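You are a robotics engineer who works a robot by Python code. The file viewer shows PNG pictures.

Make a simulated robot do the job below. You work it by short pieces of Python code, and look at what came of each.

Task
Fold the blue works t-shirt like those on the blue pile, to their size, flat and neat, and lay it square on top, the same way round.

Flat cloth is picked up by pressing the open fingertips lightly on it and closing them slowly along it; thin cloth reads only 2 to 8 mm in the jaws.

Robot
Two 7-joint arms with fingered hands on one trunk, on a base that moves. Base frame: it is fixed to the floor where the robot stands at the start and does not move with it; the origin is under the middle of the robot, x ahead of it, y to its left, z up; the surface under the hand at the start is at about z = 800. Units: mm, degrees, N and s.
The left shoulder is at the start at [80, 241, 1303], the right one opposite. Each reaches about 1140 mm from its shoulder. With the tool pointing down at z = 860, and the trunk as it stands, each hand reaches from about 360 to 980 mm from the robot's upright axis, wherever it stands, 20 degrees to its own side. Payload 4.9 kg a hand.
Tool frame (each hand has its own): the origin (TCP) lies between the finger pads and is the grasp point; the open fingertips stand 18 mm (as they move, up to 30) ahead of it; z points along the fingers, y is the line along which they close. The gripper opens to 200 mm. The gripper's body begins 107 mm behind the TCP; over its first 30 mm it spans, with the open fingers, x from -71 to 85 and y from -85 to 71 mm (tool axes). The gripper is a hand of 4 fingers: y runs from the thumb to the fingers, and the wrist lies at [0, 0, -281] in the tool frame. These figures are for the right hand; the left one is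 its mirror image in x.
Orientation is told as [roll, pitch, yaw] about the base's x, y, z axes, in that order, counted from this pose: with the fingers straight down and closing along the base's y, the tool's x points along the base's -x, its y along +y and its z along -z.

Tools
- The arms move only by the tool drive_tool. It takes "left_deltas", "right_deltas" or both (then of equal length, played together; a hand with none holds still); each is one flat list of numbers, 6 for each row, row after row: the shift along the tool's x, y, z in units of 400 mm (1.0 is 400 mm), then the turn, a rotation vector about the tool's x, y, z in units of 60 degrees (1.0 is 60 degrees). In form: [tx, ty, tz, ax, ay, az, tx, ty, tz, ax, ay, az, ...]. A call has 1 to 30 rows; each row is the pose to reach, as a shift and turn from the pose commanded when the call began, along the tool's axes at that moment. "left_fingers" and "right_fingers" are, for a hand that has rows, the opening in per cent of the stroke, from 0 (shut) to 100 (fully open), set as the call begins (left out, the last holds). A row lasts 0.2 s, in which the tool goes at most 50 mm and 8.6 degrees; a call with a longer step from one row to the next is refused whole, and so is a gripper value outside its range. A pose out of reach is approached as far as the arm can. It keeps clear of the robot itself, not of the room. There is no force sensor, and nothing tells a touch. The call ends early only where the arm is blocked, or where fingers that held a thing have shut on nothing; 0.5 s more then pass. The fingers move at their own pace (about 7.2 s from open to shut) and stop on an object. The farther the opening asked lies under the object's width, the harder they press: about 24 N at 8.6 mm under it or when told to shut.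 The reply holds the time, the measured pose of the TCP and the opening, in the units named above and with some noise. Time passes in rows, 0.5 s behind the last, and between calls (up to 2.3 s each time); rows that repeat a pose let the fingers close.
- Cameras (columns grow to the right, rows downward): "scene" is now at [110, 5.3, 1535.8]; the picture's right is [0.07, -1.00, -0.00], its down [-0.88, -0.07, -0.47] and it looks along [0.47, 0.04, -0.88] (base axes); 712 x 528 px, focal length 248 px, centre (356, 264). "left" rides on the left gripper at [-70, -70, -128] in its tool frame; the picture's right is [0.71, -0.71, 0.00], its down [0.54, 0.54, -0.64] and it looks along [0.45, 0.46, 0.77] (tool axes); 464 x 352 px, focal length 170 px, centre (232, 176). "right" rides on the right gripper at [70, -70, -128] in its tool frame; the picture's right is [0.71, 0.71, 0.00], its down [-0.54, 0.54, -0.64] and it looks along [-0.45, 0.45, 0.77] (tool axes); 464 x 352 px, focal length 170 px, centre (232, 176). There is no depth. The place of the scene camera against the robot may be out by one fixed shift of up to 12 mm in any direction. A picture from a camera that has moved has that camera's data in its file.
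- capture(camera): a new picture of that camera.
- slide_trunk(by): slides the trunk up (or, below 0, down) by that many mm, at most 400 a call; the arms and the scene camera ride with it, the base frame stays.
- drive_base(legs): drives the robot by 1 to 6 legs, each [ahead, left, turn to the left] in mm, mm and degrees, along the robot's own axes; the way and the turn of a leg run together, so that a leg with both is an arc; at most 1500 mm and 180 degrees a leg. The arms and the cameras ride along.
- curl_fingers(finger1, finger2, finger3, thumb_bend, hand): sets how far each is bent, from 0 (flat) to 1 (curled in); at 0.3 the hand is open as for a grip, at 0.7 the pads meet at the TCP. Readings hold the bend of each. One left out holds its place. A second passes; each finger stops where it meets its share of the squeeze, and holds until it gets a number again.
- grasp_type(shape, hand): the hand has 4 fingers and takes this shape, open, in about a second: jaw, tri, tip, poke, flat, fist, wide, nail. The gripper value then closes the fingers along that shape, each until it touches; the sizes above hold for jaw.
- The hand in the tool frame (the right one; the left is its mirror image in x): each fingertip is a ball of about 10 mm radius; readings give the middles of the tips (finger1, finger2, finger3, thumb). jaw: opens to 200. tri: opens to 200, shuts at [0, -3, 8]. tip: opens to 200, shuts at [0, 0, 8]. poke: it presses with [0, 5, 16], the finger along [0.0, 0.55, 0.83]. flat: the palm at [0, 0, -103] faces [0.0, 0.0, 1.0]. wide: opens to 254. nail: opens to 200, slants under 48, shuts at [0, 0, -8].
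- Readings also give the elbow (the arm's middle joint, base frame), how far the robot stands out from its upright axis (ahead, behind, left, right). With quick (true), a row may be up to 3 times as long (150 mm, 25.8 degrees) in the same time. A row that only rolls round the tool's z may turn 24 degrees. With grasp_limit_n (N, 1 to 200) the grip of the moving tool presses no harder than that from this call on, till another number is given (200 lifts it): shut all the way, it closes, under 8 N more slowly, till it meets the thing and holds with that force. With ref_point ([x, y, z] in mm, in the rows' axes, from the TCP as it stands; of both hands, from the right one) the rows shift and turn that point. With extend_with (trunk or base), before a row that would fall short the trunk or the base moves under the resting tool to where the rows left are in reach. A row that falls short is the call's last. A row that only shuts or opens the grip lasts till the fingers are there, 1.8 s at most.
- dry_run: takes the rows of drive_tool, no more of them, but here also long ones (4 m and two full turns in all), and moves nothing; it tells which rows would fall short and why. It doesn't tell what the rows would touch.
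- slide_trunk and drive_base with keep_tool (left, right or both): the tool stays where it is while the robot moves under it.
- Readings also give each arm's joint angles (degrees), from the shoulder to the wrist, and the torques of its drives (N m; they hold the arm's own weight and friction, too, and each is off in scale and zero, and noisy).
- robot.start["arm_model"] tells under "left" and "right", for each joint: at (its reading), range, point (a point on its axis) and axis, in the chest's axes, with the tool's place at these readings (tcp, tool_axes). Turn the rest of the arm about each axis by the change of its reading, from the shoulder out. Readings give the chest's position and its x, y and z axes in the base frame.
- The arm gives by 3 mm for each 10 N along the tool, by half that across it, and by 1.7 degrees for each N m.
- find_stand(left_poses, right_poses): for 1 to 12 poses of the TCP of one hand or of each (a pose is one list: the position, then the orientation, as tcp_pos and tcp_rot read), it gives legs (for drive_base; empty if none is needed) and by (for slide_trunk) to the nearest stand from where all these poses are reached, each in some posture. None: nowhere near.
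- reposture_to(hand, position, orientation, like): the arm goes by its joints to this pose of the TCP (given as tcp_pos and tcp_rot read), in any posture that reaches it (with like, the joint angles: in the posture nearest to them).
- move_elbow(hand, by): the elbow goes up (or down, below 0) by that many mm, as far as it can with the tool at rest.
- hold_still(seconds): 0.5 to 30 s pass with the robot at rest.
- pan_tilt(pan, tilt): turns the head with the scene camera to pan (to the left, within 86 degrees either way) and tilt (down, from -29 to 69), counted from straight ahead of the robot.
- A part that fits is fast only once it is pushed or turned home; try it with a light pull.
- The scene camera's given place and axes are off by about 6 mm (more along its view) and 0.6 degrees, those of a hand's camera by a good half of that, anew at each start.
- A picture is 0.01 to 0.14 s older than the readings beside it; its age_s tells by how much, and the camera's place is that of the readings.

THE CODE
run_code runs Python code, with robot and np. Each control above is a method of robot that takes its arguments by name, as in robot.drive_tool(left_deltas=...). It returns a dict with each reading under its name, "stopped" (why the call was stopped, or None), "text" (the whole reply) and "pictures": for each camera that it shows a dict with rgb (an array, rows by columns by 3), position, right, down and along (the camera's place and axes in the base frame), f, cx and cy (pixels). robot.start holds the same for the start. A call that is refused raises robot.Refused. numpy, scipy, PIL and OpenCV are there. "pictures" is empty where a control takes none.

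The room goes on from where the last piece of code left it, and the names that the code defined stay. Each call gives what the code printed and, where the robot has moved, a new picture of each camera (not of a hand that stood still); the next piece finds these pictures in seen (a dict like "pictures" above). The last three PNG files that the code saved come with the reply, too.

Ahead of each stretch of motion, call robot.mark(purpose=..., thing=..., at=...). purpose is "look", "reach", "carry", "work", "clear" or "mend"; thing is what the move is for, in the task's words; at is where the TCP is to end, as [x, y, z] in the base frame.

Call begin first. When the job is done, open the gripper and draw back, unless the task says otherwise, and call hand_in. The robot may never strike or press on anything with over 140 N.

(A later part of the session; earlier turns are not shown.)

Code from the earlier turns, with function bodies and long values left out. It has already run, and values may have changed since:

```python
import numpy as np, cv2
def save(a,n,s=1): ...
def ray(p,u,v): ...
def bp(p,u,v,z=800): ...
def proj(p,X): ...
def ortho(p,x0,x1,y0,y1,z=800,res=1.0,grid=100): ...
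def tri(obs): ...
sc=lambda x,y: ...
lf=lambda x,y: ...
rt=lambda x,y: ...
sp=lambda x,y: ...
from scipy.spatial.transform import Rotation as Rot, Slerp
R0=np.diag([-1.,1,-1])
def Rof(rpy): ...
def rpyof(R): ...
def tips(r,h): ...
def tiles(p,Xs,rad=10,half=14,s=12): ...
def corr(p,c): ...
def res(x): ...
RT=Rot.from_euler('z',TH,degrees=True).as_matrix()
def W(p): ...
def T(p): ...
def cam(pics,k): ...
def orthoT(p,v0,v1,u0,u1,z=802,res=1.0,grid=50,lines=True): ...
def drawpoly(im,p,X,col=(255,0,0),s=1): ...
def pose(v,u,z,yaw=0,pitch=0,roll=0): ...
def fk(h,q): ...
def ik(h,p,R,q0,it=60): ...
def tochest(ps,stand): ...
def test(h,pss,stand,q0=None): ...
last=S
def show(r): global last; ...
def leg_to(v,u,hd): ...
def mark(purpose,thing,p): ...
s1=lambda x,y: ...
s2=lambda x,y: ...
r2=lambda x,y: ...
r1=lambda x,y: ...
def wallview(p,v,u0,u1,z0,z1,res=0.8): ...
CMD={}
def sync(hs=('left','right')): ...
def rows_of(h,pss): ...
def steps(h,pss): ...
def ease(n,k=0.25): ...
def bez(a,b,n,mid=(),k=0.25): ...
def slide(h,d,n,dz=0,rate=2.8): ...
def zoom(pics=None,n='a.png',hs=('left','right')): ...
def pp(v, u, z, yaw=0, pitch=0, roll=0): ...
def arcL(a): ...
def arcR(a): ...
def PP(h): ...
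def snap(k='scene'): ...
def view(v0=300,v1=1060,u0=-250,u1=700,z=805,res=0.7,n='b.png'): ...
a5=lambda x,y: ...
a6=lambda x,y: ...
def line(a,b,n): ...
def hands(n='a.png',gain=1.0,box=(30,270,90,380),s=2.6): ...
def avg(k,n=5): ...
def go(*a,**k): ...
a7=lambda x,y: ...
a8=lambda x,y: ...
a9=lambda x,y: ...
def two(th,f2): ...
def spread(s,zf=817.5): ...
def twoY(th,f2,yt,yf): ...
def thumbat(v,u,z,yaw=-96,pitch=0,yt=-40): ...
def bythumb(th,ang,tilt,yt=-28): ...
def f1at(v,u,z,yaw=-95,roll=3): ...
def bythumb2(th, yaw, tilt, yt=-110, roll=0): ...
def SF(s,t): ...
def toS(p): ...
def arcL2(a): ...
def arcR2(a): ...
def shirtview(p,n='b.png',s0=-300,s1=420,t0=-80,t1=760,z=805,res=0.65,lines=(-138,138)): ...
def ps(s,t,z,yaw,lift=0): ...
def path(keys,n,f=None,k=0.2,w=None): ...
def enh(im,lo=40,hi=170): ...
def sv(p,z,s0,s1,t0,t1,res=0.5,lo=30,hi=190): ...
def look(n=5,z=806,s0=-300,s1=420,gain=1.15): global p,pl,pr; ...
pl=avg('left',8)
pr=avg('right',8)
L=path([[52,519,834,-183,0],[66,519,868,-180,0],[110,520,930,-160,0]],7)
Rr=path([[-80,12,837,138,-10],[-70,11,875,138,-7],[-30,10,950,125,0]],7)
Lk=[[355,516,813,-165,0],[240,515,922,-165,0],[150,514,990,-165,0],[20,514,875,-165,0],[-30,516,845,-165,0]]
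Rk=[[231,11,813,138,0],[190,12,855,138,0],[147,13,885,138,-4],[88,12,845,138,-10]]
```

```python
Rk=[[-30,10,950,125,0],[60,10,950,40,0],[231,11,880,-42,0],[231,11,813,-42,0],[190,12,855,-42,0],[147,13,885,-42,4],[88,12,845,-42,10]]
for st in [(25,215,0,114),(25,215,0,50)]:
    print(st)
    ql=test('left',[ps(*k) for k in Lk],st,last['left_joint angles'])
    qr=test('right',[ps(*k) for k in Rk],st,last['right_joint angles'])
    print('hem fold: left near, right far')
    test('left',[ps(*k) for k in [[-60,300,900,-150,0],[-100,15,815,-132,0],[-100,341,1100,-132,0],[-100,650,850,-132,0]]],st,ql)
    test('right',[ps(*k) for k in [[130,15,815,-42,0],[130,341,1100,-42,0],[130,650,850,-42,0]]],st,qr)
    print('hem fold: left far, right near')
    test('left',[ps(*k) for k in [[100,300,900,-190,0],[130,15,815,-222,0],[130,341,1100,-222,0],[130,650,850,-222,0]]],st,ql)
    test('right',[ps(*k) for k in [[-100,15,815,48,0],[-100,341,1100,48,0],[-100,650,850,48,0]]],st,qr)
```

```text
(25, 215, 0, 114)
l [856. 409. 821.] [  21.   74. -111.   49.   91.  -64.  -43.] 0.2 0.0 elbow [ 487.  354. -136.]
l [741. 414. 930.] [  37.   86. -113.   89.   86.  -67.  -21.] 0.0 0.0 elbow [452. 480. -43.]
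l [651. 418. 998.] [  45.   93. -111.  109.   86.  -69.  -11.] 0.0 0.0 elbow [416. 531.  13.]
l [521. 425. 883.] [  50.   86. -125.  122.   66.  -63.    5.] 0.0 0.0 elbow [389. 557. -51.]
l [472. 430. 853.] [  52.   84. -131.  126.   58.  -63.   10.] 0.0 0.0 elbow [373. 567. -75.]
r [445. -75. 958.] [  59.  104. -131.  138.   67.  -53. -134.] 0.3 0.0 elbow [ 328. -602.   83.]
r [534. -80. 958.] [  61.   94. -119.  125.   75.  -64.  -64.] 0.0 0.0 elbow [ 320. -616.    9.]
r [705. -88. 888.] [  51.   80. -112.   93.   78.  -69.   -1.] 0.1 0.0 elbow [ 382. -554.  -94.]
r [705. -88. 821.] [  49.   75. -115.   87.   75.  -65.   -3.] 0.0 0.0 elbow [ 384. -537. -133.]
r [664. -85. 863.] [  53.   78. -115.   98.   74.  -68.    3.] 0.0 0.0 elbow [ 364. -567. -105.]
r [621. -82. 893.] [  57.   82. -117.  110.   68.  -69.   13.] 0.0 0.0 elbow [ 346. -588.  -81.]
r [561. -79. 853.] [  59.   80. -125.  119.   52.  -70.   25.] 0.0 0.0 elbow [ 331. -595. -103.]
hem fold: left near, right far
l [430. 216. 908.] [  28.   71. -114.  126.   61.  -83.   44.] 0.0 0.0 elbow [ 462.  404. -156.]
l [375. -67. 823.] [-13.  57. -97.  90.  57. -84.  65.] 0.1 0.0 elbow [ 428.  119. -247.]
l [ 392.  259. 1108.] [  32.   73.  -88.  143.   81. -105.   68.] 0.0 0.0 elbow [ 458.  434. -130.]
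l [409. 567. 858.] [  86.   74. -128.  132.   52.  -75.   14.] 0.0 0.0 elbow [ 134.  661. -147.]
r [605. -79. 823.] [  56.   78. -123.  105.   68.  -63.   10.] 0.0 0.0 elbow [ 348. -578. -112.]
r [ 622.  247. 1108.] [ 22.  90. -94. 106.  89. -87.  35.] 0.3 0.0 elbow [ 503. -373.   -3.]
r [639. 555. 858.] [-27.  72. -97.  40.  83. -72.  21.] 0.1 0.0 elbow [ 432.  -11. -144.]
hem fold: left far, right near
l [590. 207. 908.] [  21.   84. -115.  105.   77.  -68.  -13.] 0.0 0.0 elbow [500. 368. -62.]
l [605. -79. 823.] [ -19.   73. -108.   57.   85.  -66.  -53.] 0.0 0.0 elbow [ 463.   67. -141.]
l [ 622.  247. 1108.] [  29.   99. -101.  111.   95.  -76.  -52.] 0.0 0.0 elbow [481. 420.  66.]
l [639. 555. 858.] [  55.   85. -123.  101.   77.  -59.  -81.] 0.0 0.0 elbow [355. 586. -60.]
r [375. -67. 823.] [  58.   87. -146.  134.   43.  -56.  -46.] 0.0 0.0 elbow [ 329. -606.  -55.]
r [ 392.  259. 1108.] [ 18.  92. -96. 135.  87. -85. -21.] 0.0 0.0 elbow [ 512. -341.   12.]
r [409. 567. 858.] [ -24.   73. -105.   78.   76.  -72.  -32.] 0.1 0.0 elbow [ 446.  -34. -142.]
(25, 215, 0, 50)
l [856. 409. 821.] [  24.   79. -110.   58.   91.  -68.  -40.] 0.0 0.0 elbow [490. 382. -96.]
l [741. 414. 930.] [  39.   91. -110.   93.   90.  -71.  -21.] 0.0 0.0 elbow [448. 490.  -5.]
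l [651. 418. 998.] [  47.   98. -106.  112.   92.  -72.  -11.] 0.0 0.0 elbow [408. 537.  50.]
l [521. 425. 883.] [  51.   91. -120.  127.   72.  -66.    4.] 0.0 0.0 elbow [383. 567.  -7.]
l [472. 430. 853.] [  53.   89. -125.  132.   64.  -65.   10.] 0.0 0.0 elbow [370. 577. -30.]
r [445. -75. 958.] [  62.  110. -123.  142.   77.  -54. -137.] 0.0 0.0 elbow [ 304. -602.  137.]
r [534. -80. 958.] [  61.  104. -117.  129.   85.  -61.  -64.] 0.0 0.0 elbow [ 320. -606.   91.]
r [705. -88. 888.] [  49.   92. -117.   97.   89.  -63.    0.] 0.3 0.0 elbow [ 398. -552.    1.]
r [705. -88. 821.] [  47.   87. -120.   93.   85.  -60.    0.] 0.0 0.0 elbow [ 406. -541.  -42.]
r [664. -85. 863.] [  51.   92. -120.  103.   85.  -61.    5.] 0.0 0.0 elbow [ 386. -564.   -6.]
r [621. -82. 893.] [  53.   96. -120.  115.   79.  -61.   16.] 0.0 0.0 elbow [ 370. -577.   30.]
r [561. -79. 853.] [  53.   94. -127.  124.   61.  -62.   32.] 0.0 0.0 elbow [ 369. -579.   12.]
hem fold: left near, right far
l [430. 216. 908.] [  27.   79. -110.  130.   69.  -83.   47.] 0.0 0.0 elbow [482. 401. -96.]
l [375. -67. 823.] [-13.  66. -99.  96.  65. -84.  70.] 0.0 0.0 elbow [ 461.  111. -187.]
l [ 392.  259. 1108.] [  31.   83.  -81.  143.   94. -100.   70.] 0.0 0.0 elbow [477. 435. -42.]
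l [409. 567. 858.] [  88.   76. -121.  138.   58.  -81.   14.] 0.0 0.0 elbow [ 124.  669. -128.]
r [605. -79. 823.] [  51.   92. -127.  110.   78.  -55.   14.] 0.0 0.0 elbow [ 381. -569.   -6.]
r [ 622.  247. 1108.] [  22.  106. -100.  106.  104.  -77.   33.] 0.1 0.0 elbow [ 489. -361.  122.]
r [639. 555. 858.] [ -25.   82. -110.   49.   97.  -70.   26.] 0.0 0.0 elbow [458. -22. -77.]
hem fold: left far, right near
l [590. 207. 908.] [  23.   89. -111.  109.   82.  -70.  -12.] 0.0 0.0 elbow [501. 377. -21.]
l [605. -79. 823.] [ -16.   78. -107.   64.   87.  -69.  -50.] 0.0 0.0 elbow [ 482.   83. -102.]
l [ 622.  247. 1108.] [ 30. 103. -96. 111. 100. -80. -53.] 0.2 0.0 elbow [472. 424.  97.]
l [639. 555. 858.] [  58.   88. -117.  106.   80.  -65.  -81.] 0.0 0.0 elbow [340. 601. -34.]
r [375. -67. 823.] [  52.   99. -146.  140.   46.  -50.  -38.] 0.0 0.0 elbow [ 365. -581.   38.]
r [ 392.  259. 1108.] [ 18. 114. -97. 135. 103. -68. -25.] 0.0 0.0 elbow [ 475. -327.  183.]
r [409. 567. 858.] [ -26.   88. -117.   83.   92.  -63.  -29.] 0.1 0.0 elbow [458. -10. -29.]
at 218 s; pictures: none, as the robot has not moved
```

```python
mark('reach','blue works t-shirt (far sleeve and hem corner)',list(SF(352,516))+[870])
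r=show(robot.drive_base(legs=[leg_to(25,215,0)]));sync()
print(r['stands out'])
if not r['stopped']:
    L=bez(CMD['left'],ps(352,516,868,-165),22)
    # right: yaw from ~125 down to -42
    a=toS(PP('right'));y0=Rot.from_matrix(RT.T@CMD['right'][1]@R0.T).as_euler('xyz',degrees=True)[2]
    Rr=[ps(a[0]+(230-a[0])*e,a[1]+(12-a[1])*e,PP('right')[2]+(885-PP('right')[2])*e**2.5,y0+(-42-y0)*e) for e in ease(23,0.1)]
    L=bez(CMD['left'],ps(352,516,868,-165),23)
    print(steps('left',L),steps('right',Rr))
    r=go(L,Rr,lf=36,rf=36)
    look(s1=450)
```

```text
t 220.8 stopped None base [ 21. 215.] 0.6 chest z 1415.6
  left [806.2 480.9 937.2] [ 2.000e-01  1.000e-01 -1.595e+02] w 38.0 q [37, 86, -110, 77, 90, -69, -29]
  right [646.  -22.8 957.3] [ 0.000e+00 -1.000e-01  1.258e+02] w 39.3 q [45, 100, -122, 110, 88, -57, -153]
[940.0, 300.0, 570.0, 620.0]
(np.float64(5.7), np.float64(0.3)) (np.float64(7.9), np.float64(7.9))
t 226.3 stopped None base [ 21. 215.] 0.6 chest z 1414.3
  left [852.8 409.4 876.7] [ 0.000e+00  1.000e-01 -1.648e+02] w 35.8 q [24, 79, -110, 59, 90, -67, -38]
  right [703.9 -87.4 894.1] [  0.1   0.2 -42. ] w 35.8 q [45, 93, -125, 95, 90, -54, 1]
   left err [-0.3 -0.   0.7] tips [0.0, 28.0, 7.4] [-0.2, -28.1, 8.8] tau [-0.95, 38.5, 14.16, 2.34, -0.15, -0.3, -0.43]
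   right err [-0.4 -0.   1.1] tips [-0.6, 28.4, 8.6] [-0.4, -27.9, 7.7] tau [1.12, 31.06, 14.25, -2.63, -0.04, -0.06, -0.07]
at 226 s; pictures: scene, right, left, b.png, a.png
```

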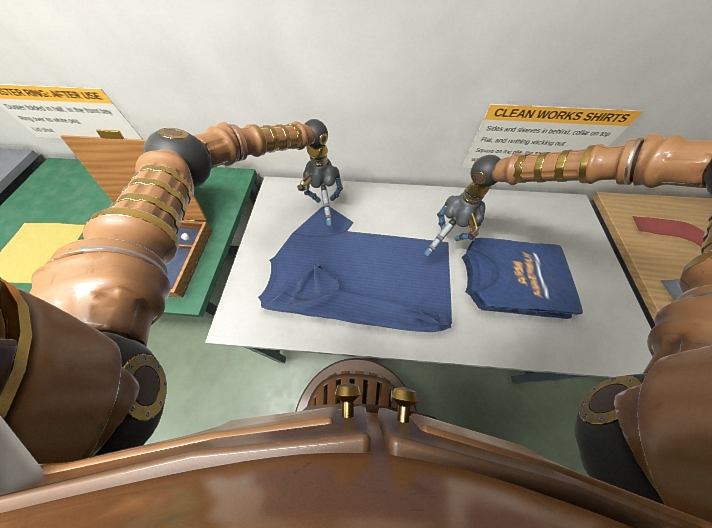

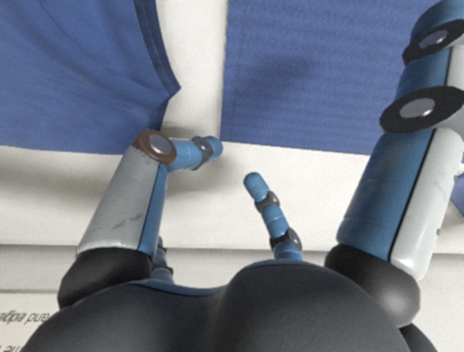

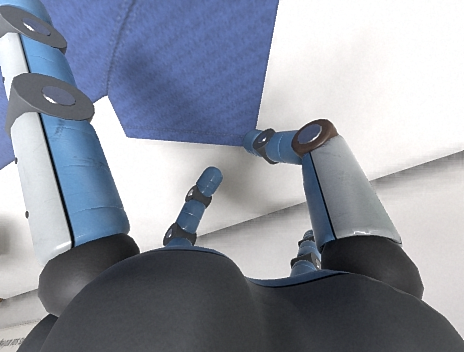

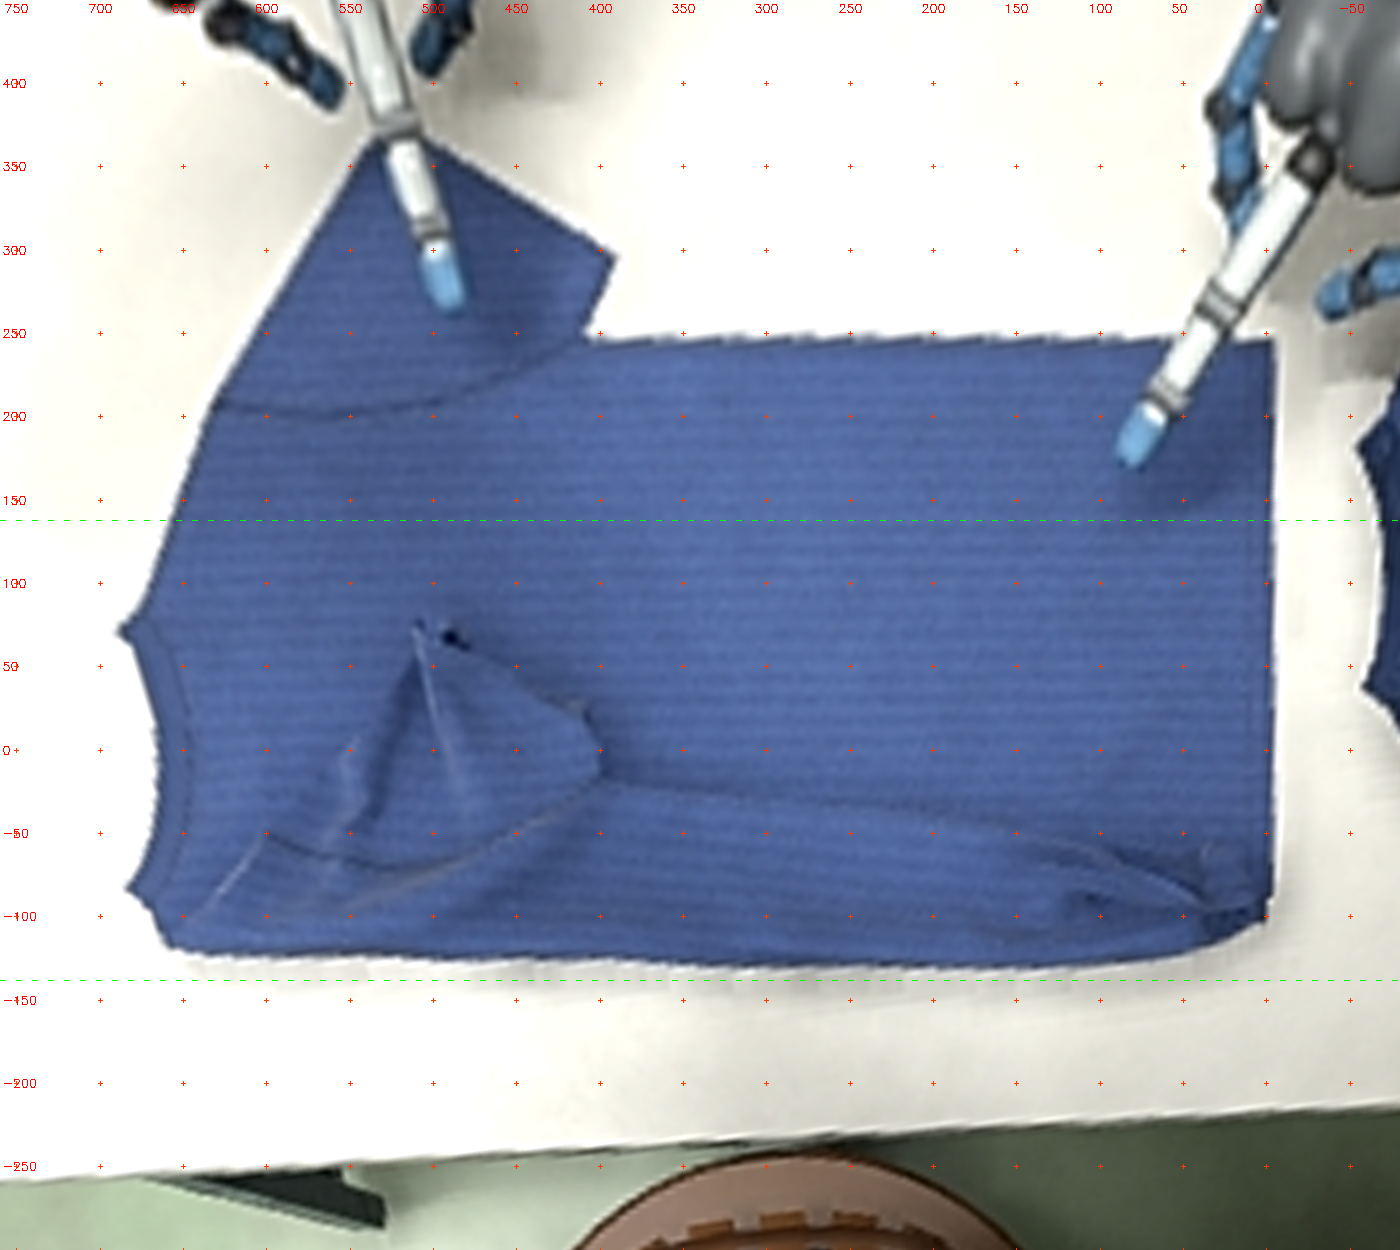

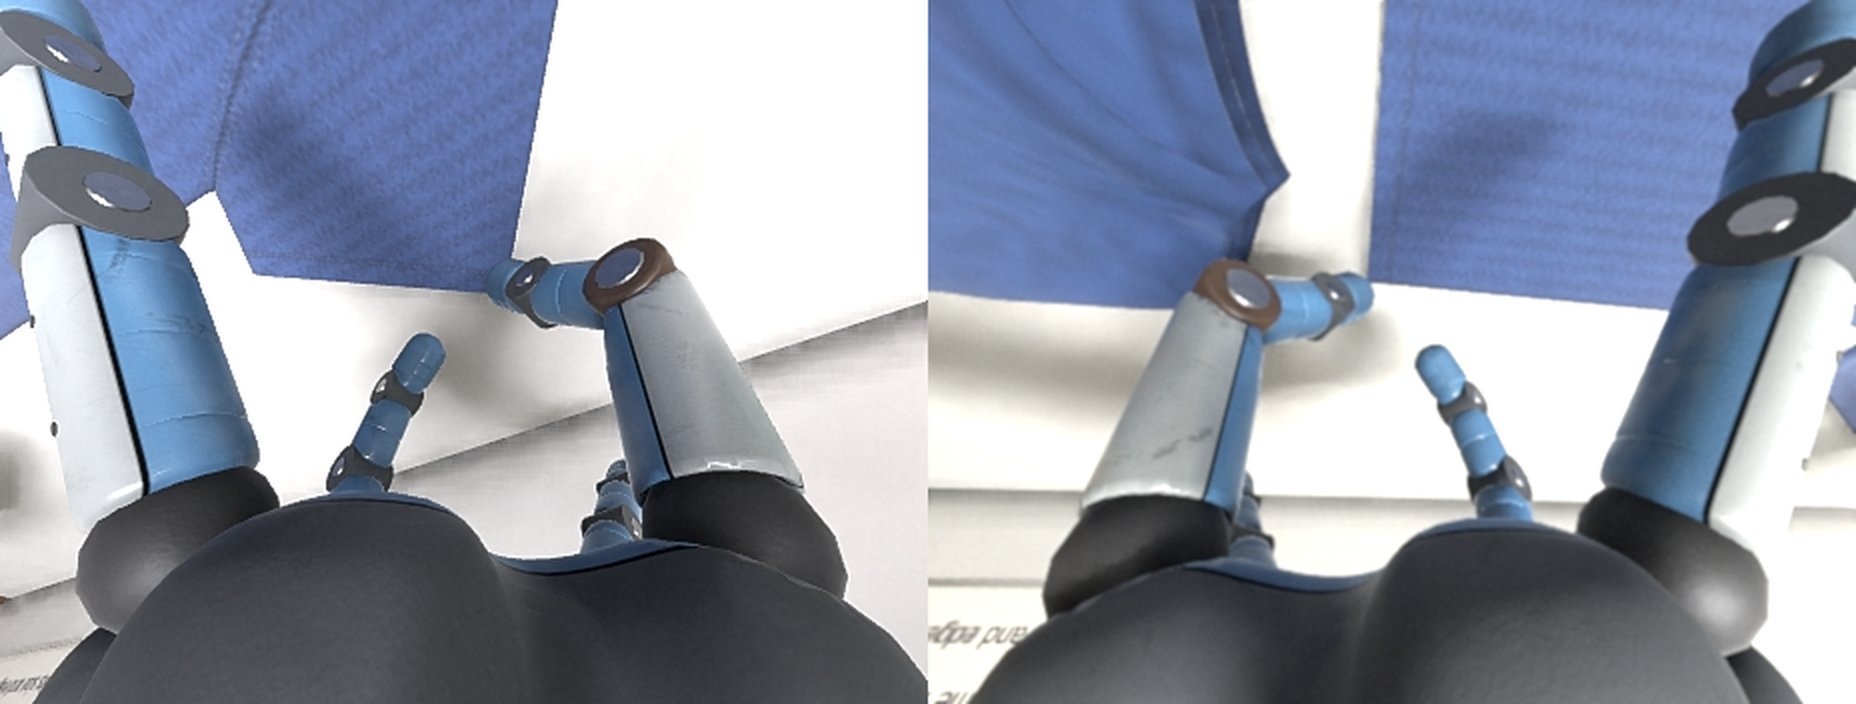

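```python
save(np.hstack([sv(pl,803,280,420,440,600,0.2,20,255),sv(pr,803,160,300,-80,80,0.2,20,255)]),'a.png')
p=avg('scene',12);P_pile1=p
q=dict(p);q['rgb']=enh(p['rgb'],10,200)
save(np.hstack([orthoT(q,380,760,-560,-100,z=z,res=0.5) for z in (850,)]),'b.png')
save(q['rgb'][225:335,450:600],'c.png',8)
```

```text
at 226 s; pictures: a.png, b.png, c.png
```

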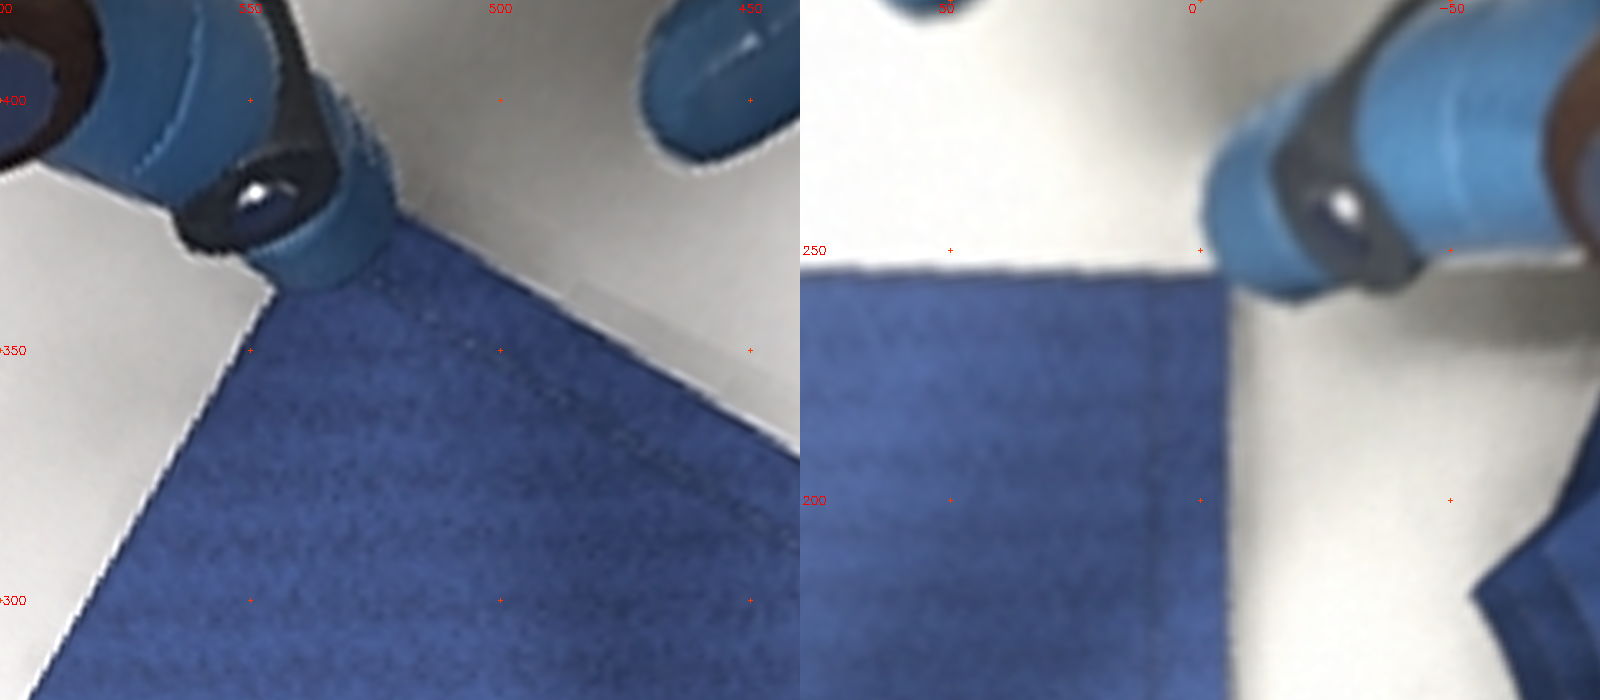

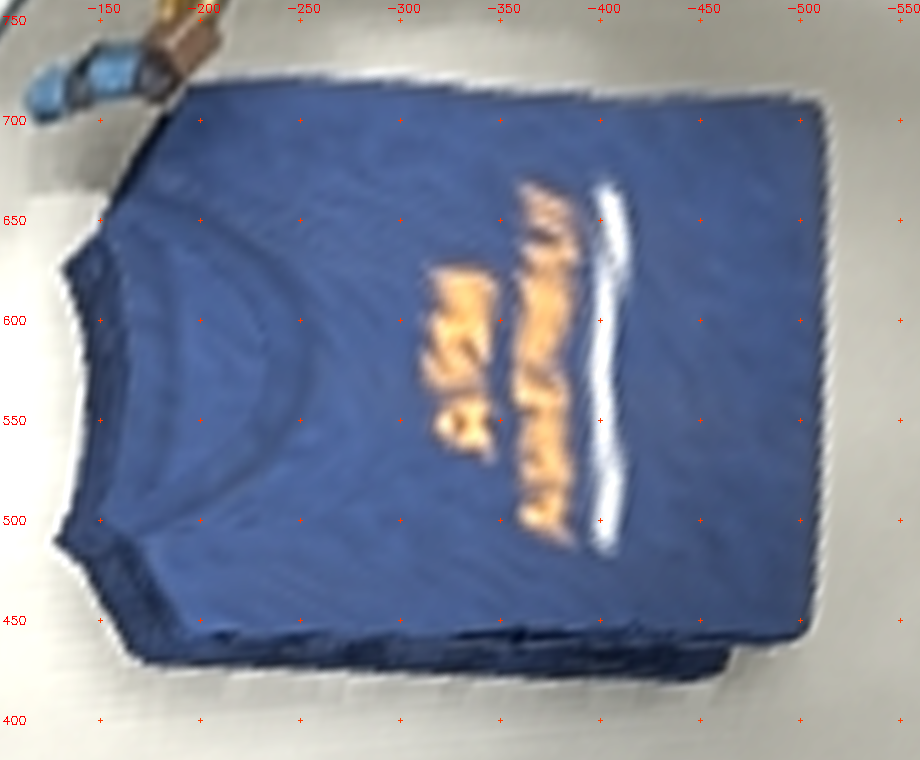

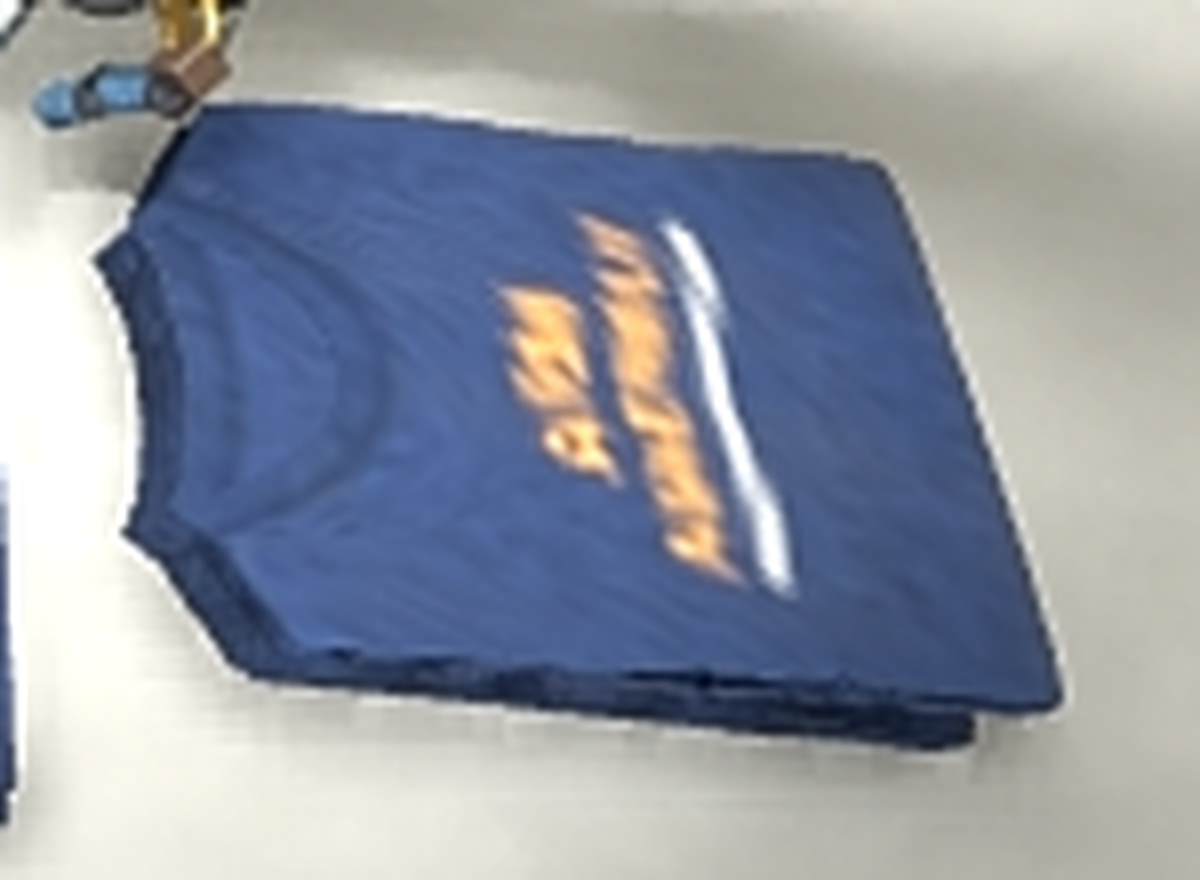

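```python
a=ps(361.5,524,811.8,-165);b=ps(229.5,9.5,811.8,-42)
mark('reach','blue works t-shirt (far sleeve and hem corner)',T(a[0]))
L=bez(CMD['left'],a,7,[list(SF(361.5,524))+[850]]);Rr=bez(CMD['right'],b,7,[list(SF(229.5,9.5))+[860]])
r=go(L,Rr)
h1=hands('c.png',1.1)
r=go([a]*7,[b]*7,lf=0,rf=0,grasp_limit_n=8)
h2=hands('a.png',1.1)
```

```text
t 228.2 stopped None base [ 21. 215.] 0.6 chest z 1415.9
  left [862.3 417.1 821.3] [   0.     0.  -164.8] w 35.8 q [20, 74, -110, 49, 91, -64, -44]
  right [703.4 -89.2 820.8] [  0.1   0.3 -42. ] w 35.8 q [43, 86, -128, 89, 86, -52, 0]
   left err [-0.8  0.2  1.5] tips [0.0, 28.0, 7.4] [-0.2, -28.1, 8.8] tau [-1.07, 39.63, 12.36, 3.1, -0.18, -0.26, -0.36]
   right err [-0.2  0.6  1. ] tips [-0.6, 28.4, 8.6] [-0.4, -27.9, 7.7] tau [1.46, 31.13, 12.77, -2.13, -0.06, 0.18, 0.03]
t 231.5 stopped None base [ 21. 215.] 0.6 chest z 1415.9
  left [862.7 417.  822.1] [ 0.000e+00  1.000e-01 -1.648e+02] w 0.0 q [20, 74, -110, 49, 91, -64, -44]
  right [703.4 -88.3 822.4] [  0.2   0.3 -42. ] w 0.0 q [43, 86, -128, 89, 86, -52, 0]
   left err [-0.3  0.1  2.3] tips [-0.9, 6.2, 11.1] [0.0, -8.1, 10.6] tau [-0.13, 37.42, 11.26, 2.52, -0.09, -0.45, -0.34]
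   right err [-0.3  1.5  2.6] tips [0.5, 7.3, 12.3] [-0.5, -12.3, 11.6] tau [1.05, 30.27, 11.47, -1.73, -0.04, -0.28, -0.03]
at 232 s; pictures: scene, right, left, c.png, a.png
```

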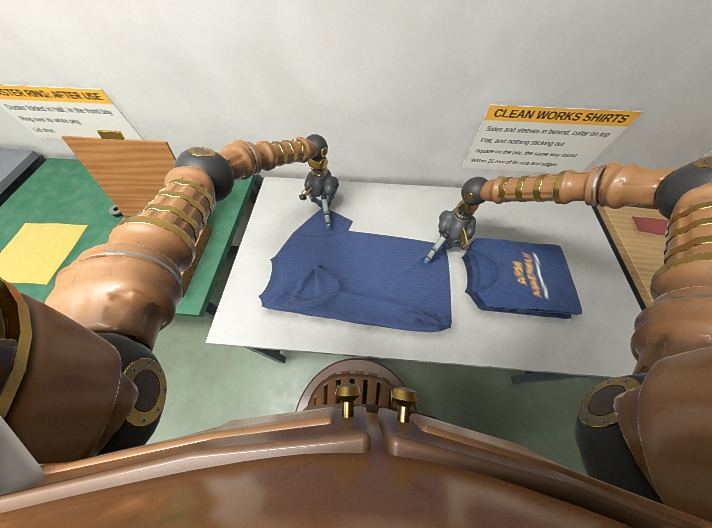

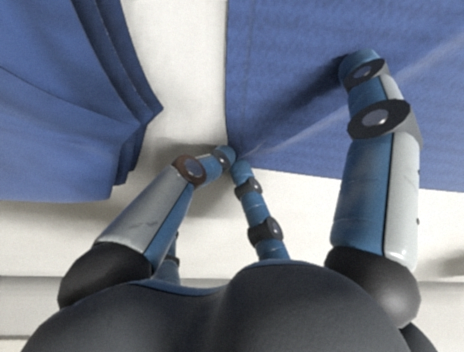

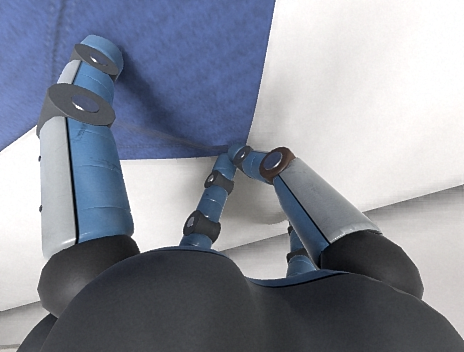

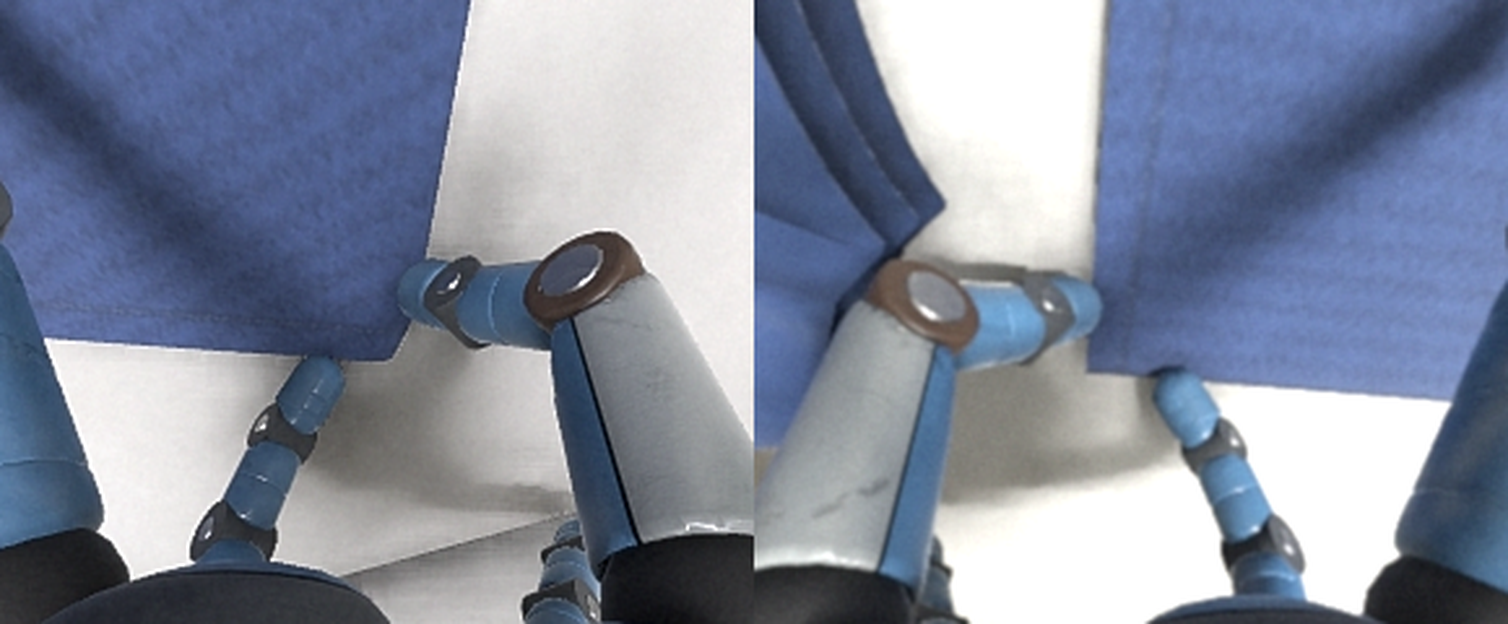

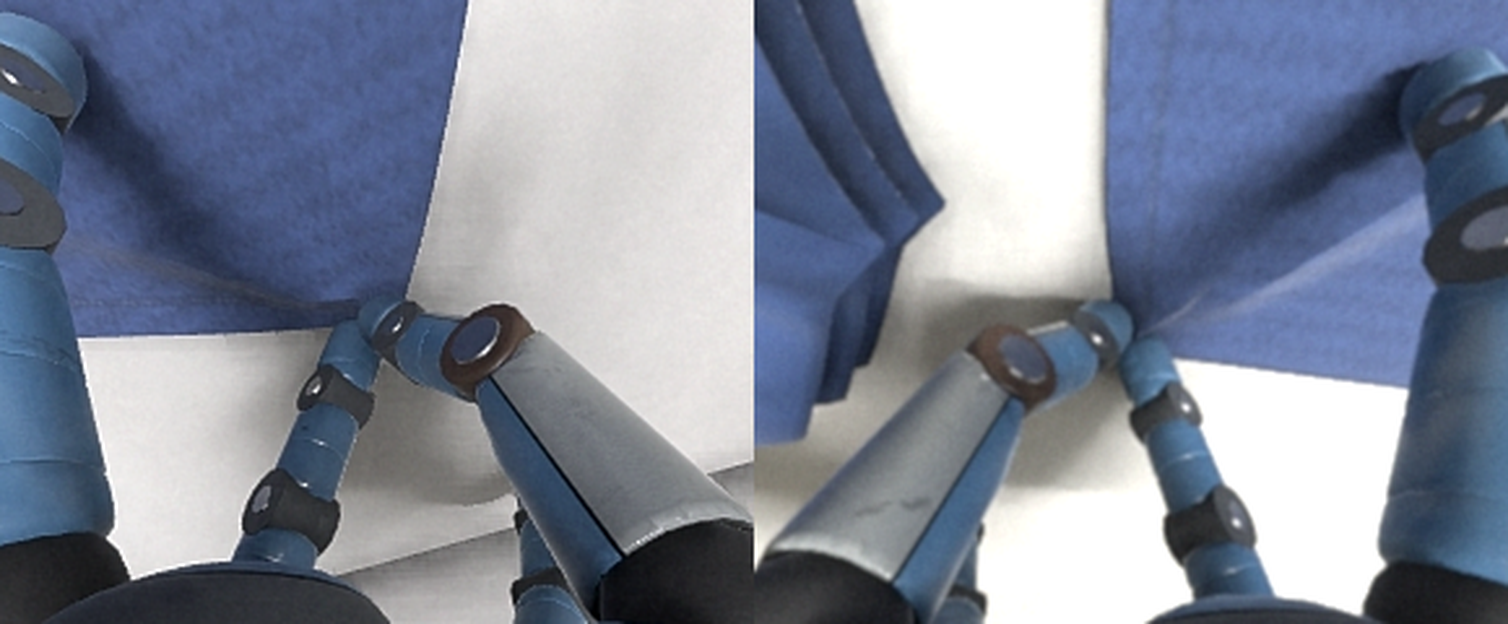

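```python
L=path([[361.5,524,812.5,-165,0],[350,523,832,-165,0],[312,522,866,-165,0]],5)
Rr=path([[229.5,9.5,812.5,-42,0],[225,10,828,-42,0],[210,11,843,-42,0]],5)
mark('work','blue works t-shirt (far flap)',list(SF(-20,520))+[845])
r=go(L,Rr)
look(s0=-160,s1=450)
```

```text
t 233.0 stopped None base [ 21. 215.] 0.6 chest z 1416.6
  left [812.1 418.  875.1] [ 1.000e-01  3.000e-01 -1.648e+02] w 0.0 q [30, 80, -112, 70, 88, -66, -32]
  right [683.4 -86.1 852.4] [  0.2   0.2 -42. ] w 0.0 q [46, 90, -127, 95, 85, -53, 4]
   left err [-1.4  0.5  1.1] tips [0.3, 9.6, 9.8] [0.7, -7.3, 9.5] tau [-0.87, 35.3, 14.54, 3.63, -0.04, -0.31, -0.38]
   right err [-0.9  1.1  1.4] tips [0.5, 7.3, 12.3] [-0.5, -12.3, 11.6] tau [0.44, 30.63, 13.51, -2.32, 0.03, -0.02, -0.04]
at 233 s; pictures: scene, right, left, b.png, a.png
```

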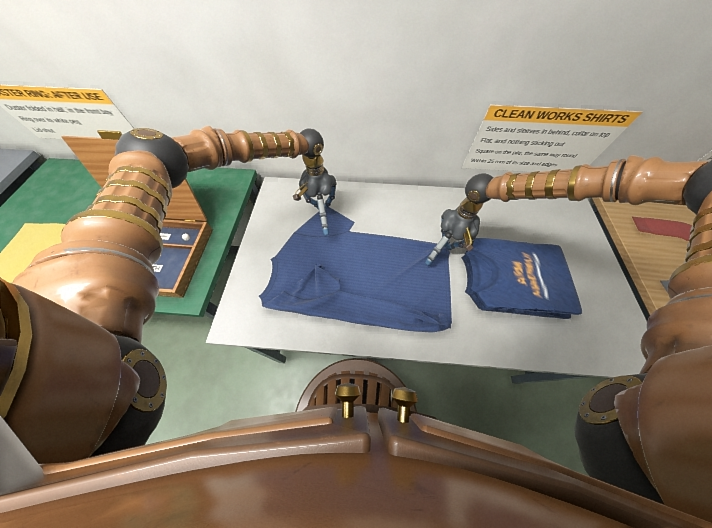

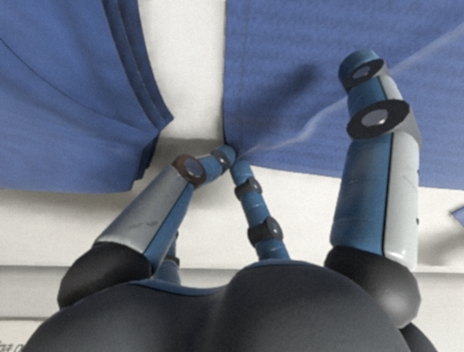

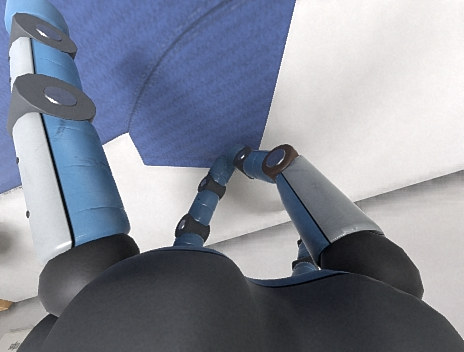

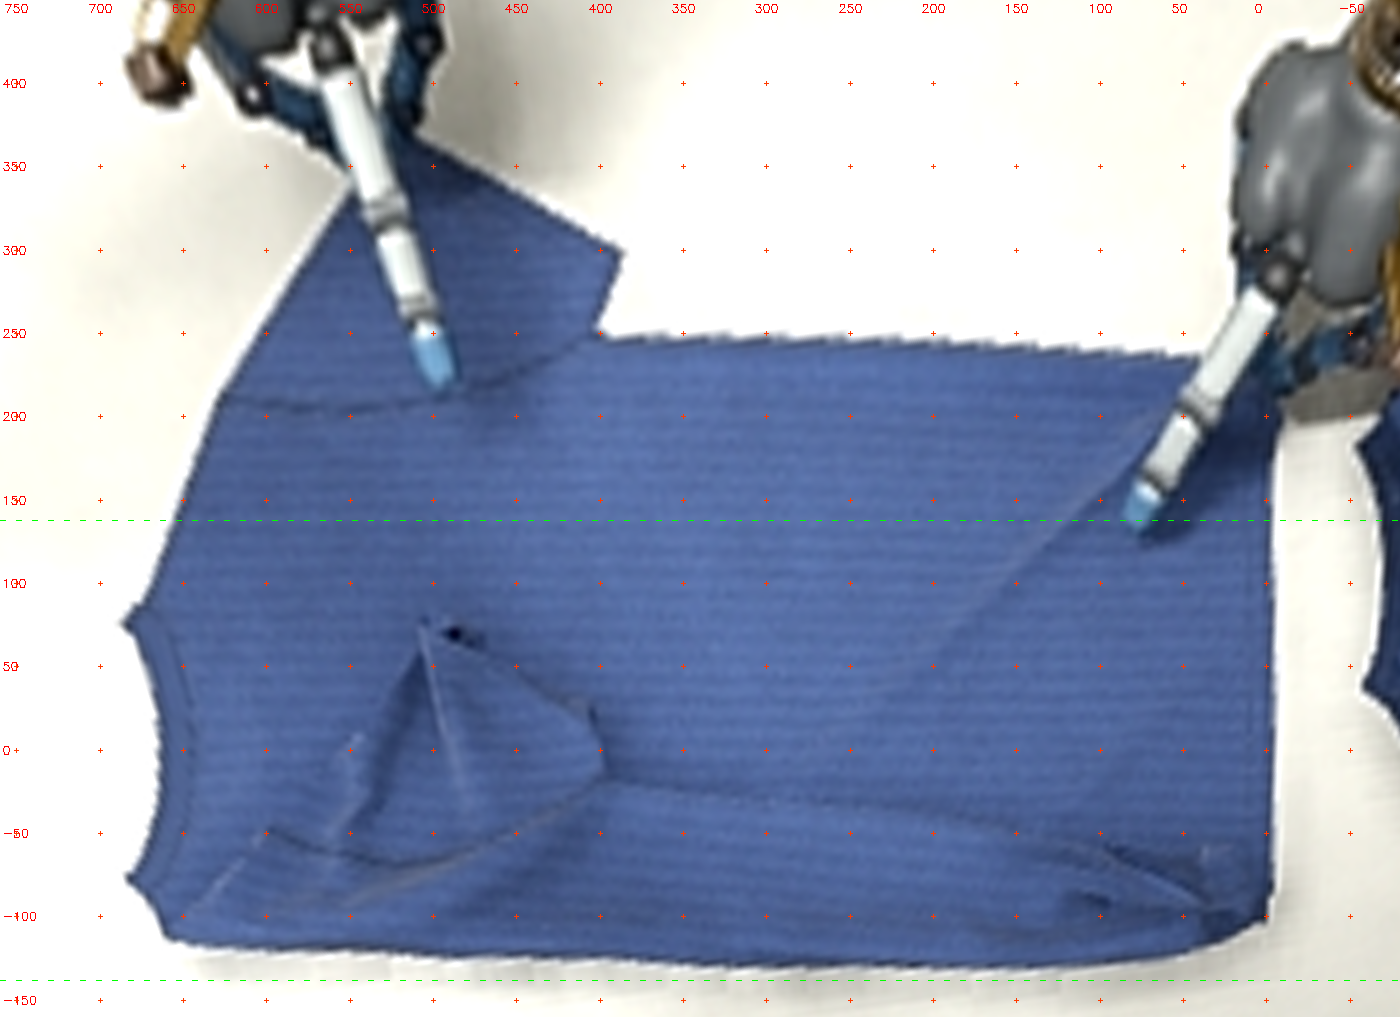

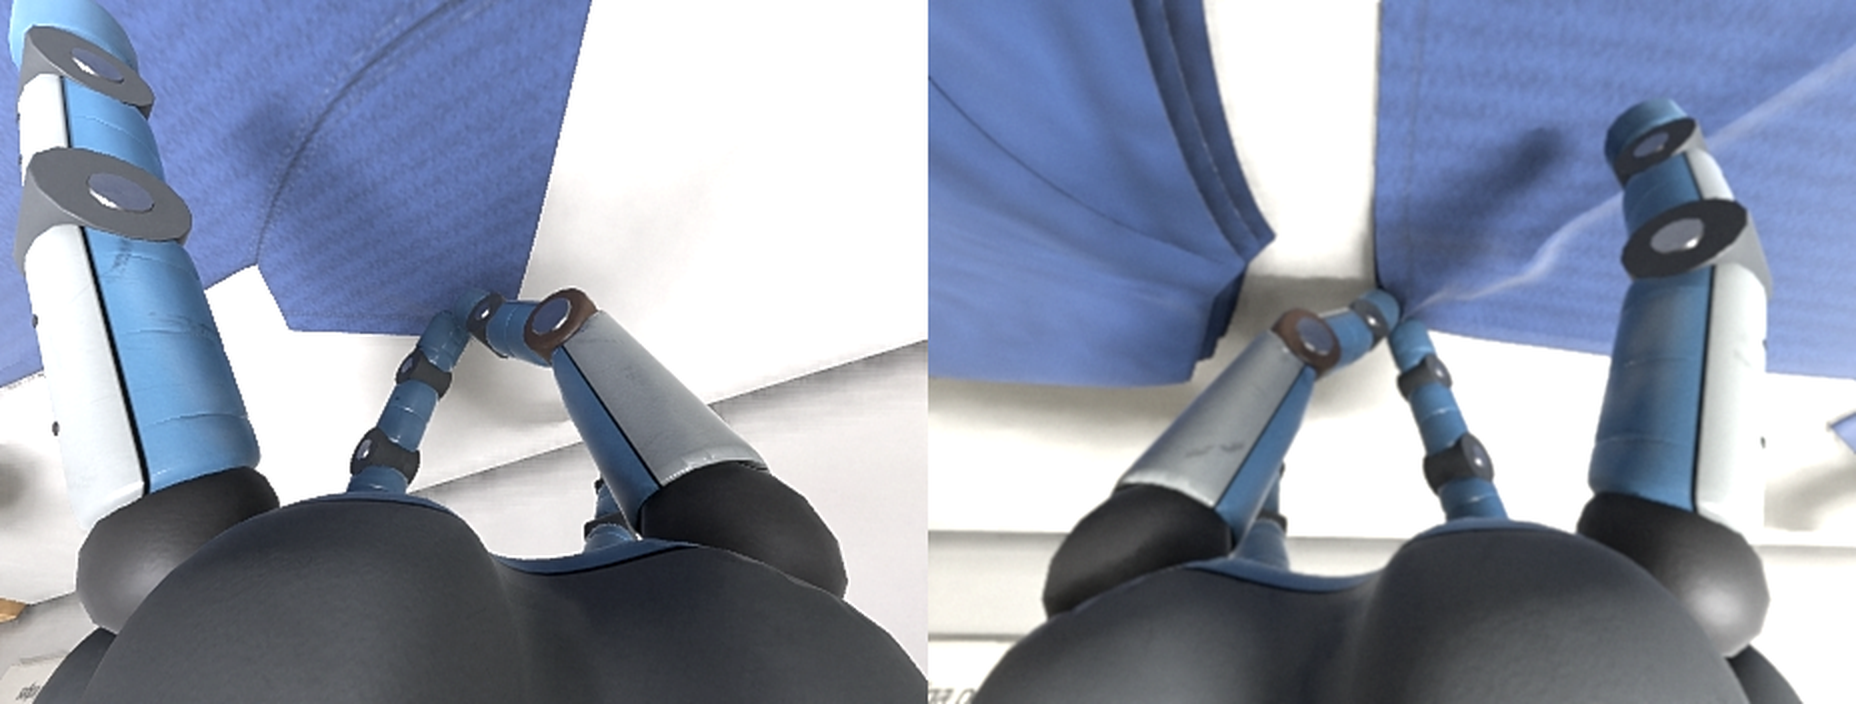

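```python
save(np.hstack([sv(pl,803,280,420,420,620,0.2,20,255),sv(p,803,280,420,420,620,0.2,20,255)]),'a.png')
```

```text
at 233 s; pictures: a.png
```

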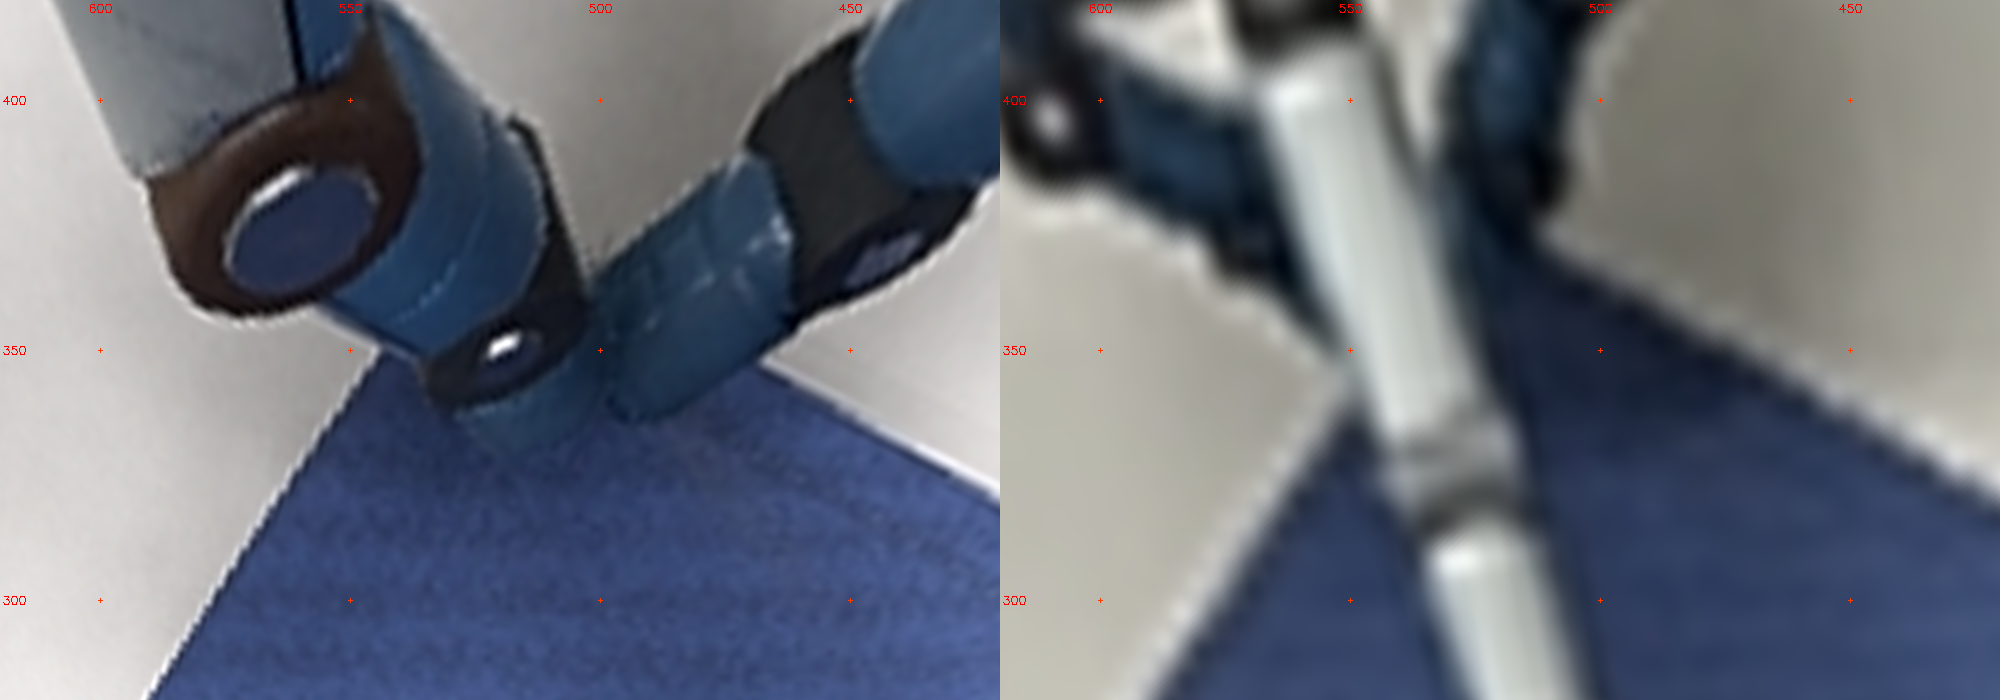

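```python
a=ps(349,517.5,811.8,-166)
mark('mend','blue works t-shirt (far sleeve tip)',T(a[0]))
L=bez(CMD['left'],a,8,[list(SF(349,517.5))+[865]])
r=go(L,None,lf=41)
save(np.clip(snap('left')['rgb'][30:270,90:380]*1.2,0,255),'c.png',3)
r=go([a]*7,None,lf=0,grasp_limit_n=8)
save(np.clip(snap('left')['rgb'][30:270,90:380]*1.2,0,255),'a.png',3)
```

```text
t 235.6 stopped None base [ 21. 215.] 0.6 chest z 1415.0
  left [849.8 411.  821. ] [ 0.000e+00  1.000e-01 -1.658e+02] w 40.8 q [22, 75, -111, 53, 90, -64, -42]
  right [683.4 -86.4 852. ] [  0.2   0.3 -42. ] w 0.0 q [46, 90, -127, 95, 86, -53, 4]
   left err [-0.5 -0.1  1.2] tips [-0.3, 28.6, 8.6] [0.4, -29.9, 7.9] tau [-0.27, 37.18, 12.58, 3.23, -0.16, -0.24, -0.24]
   right err [-0.9  0.9  1. ] tips [0.5, 7.3, 12.3] [-0.5, -12.3, 11.6] tau [0.2, 30.14, 14.37, -1.62, 0.13, -0.03, -0.09]
t 238.9 stopped None base [ 21. 215.] 0.6 chest z 1415.0
  left [850.  411.4 822.9] [ 0.000e+00  1.000e-01 -1.658e+02] w 0.0 q [22, 75, -111, 53, 90, -64, -42]
  right [683.4 -86.4 852.1] [  0.2   0.3 -42. ] w 0.0 q [46, 90, -127, 95, 86, -53, 4]
   left err [-0.2  0.3  3.1] tips [-0.9, 13.9, 9.6] [-0.3, -5.7, 10.7] tau [-1.38, 35.8, 12.05, 3.2, -0.03, -0.04, -0.37]
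   right err [-0.9  0.9  1.1] tips [0.5, 7.3, 12.3] [-0.5, -12.3, 11.6] tau [0.19, 30.58, 13.71, -1.14, -0.03, 0.05, -0.12]
at 239 s; pictures: scene, left, c.png, a.png
```

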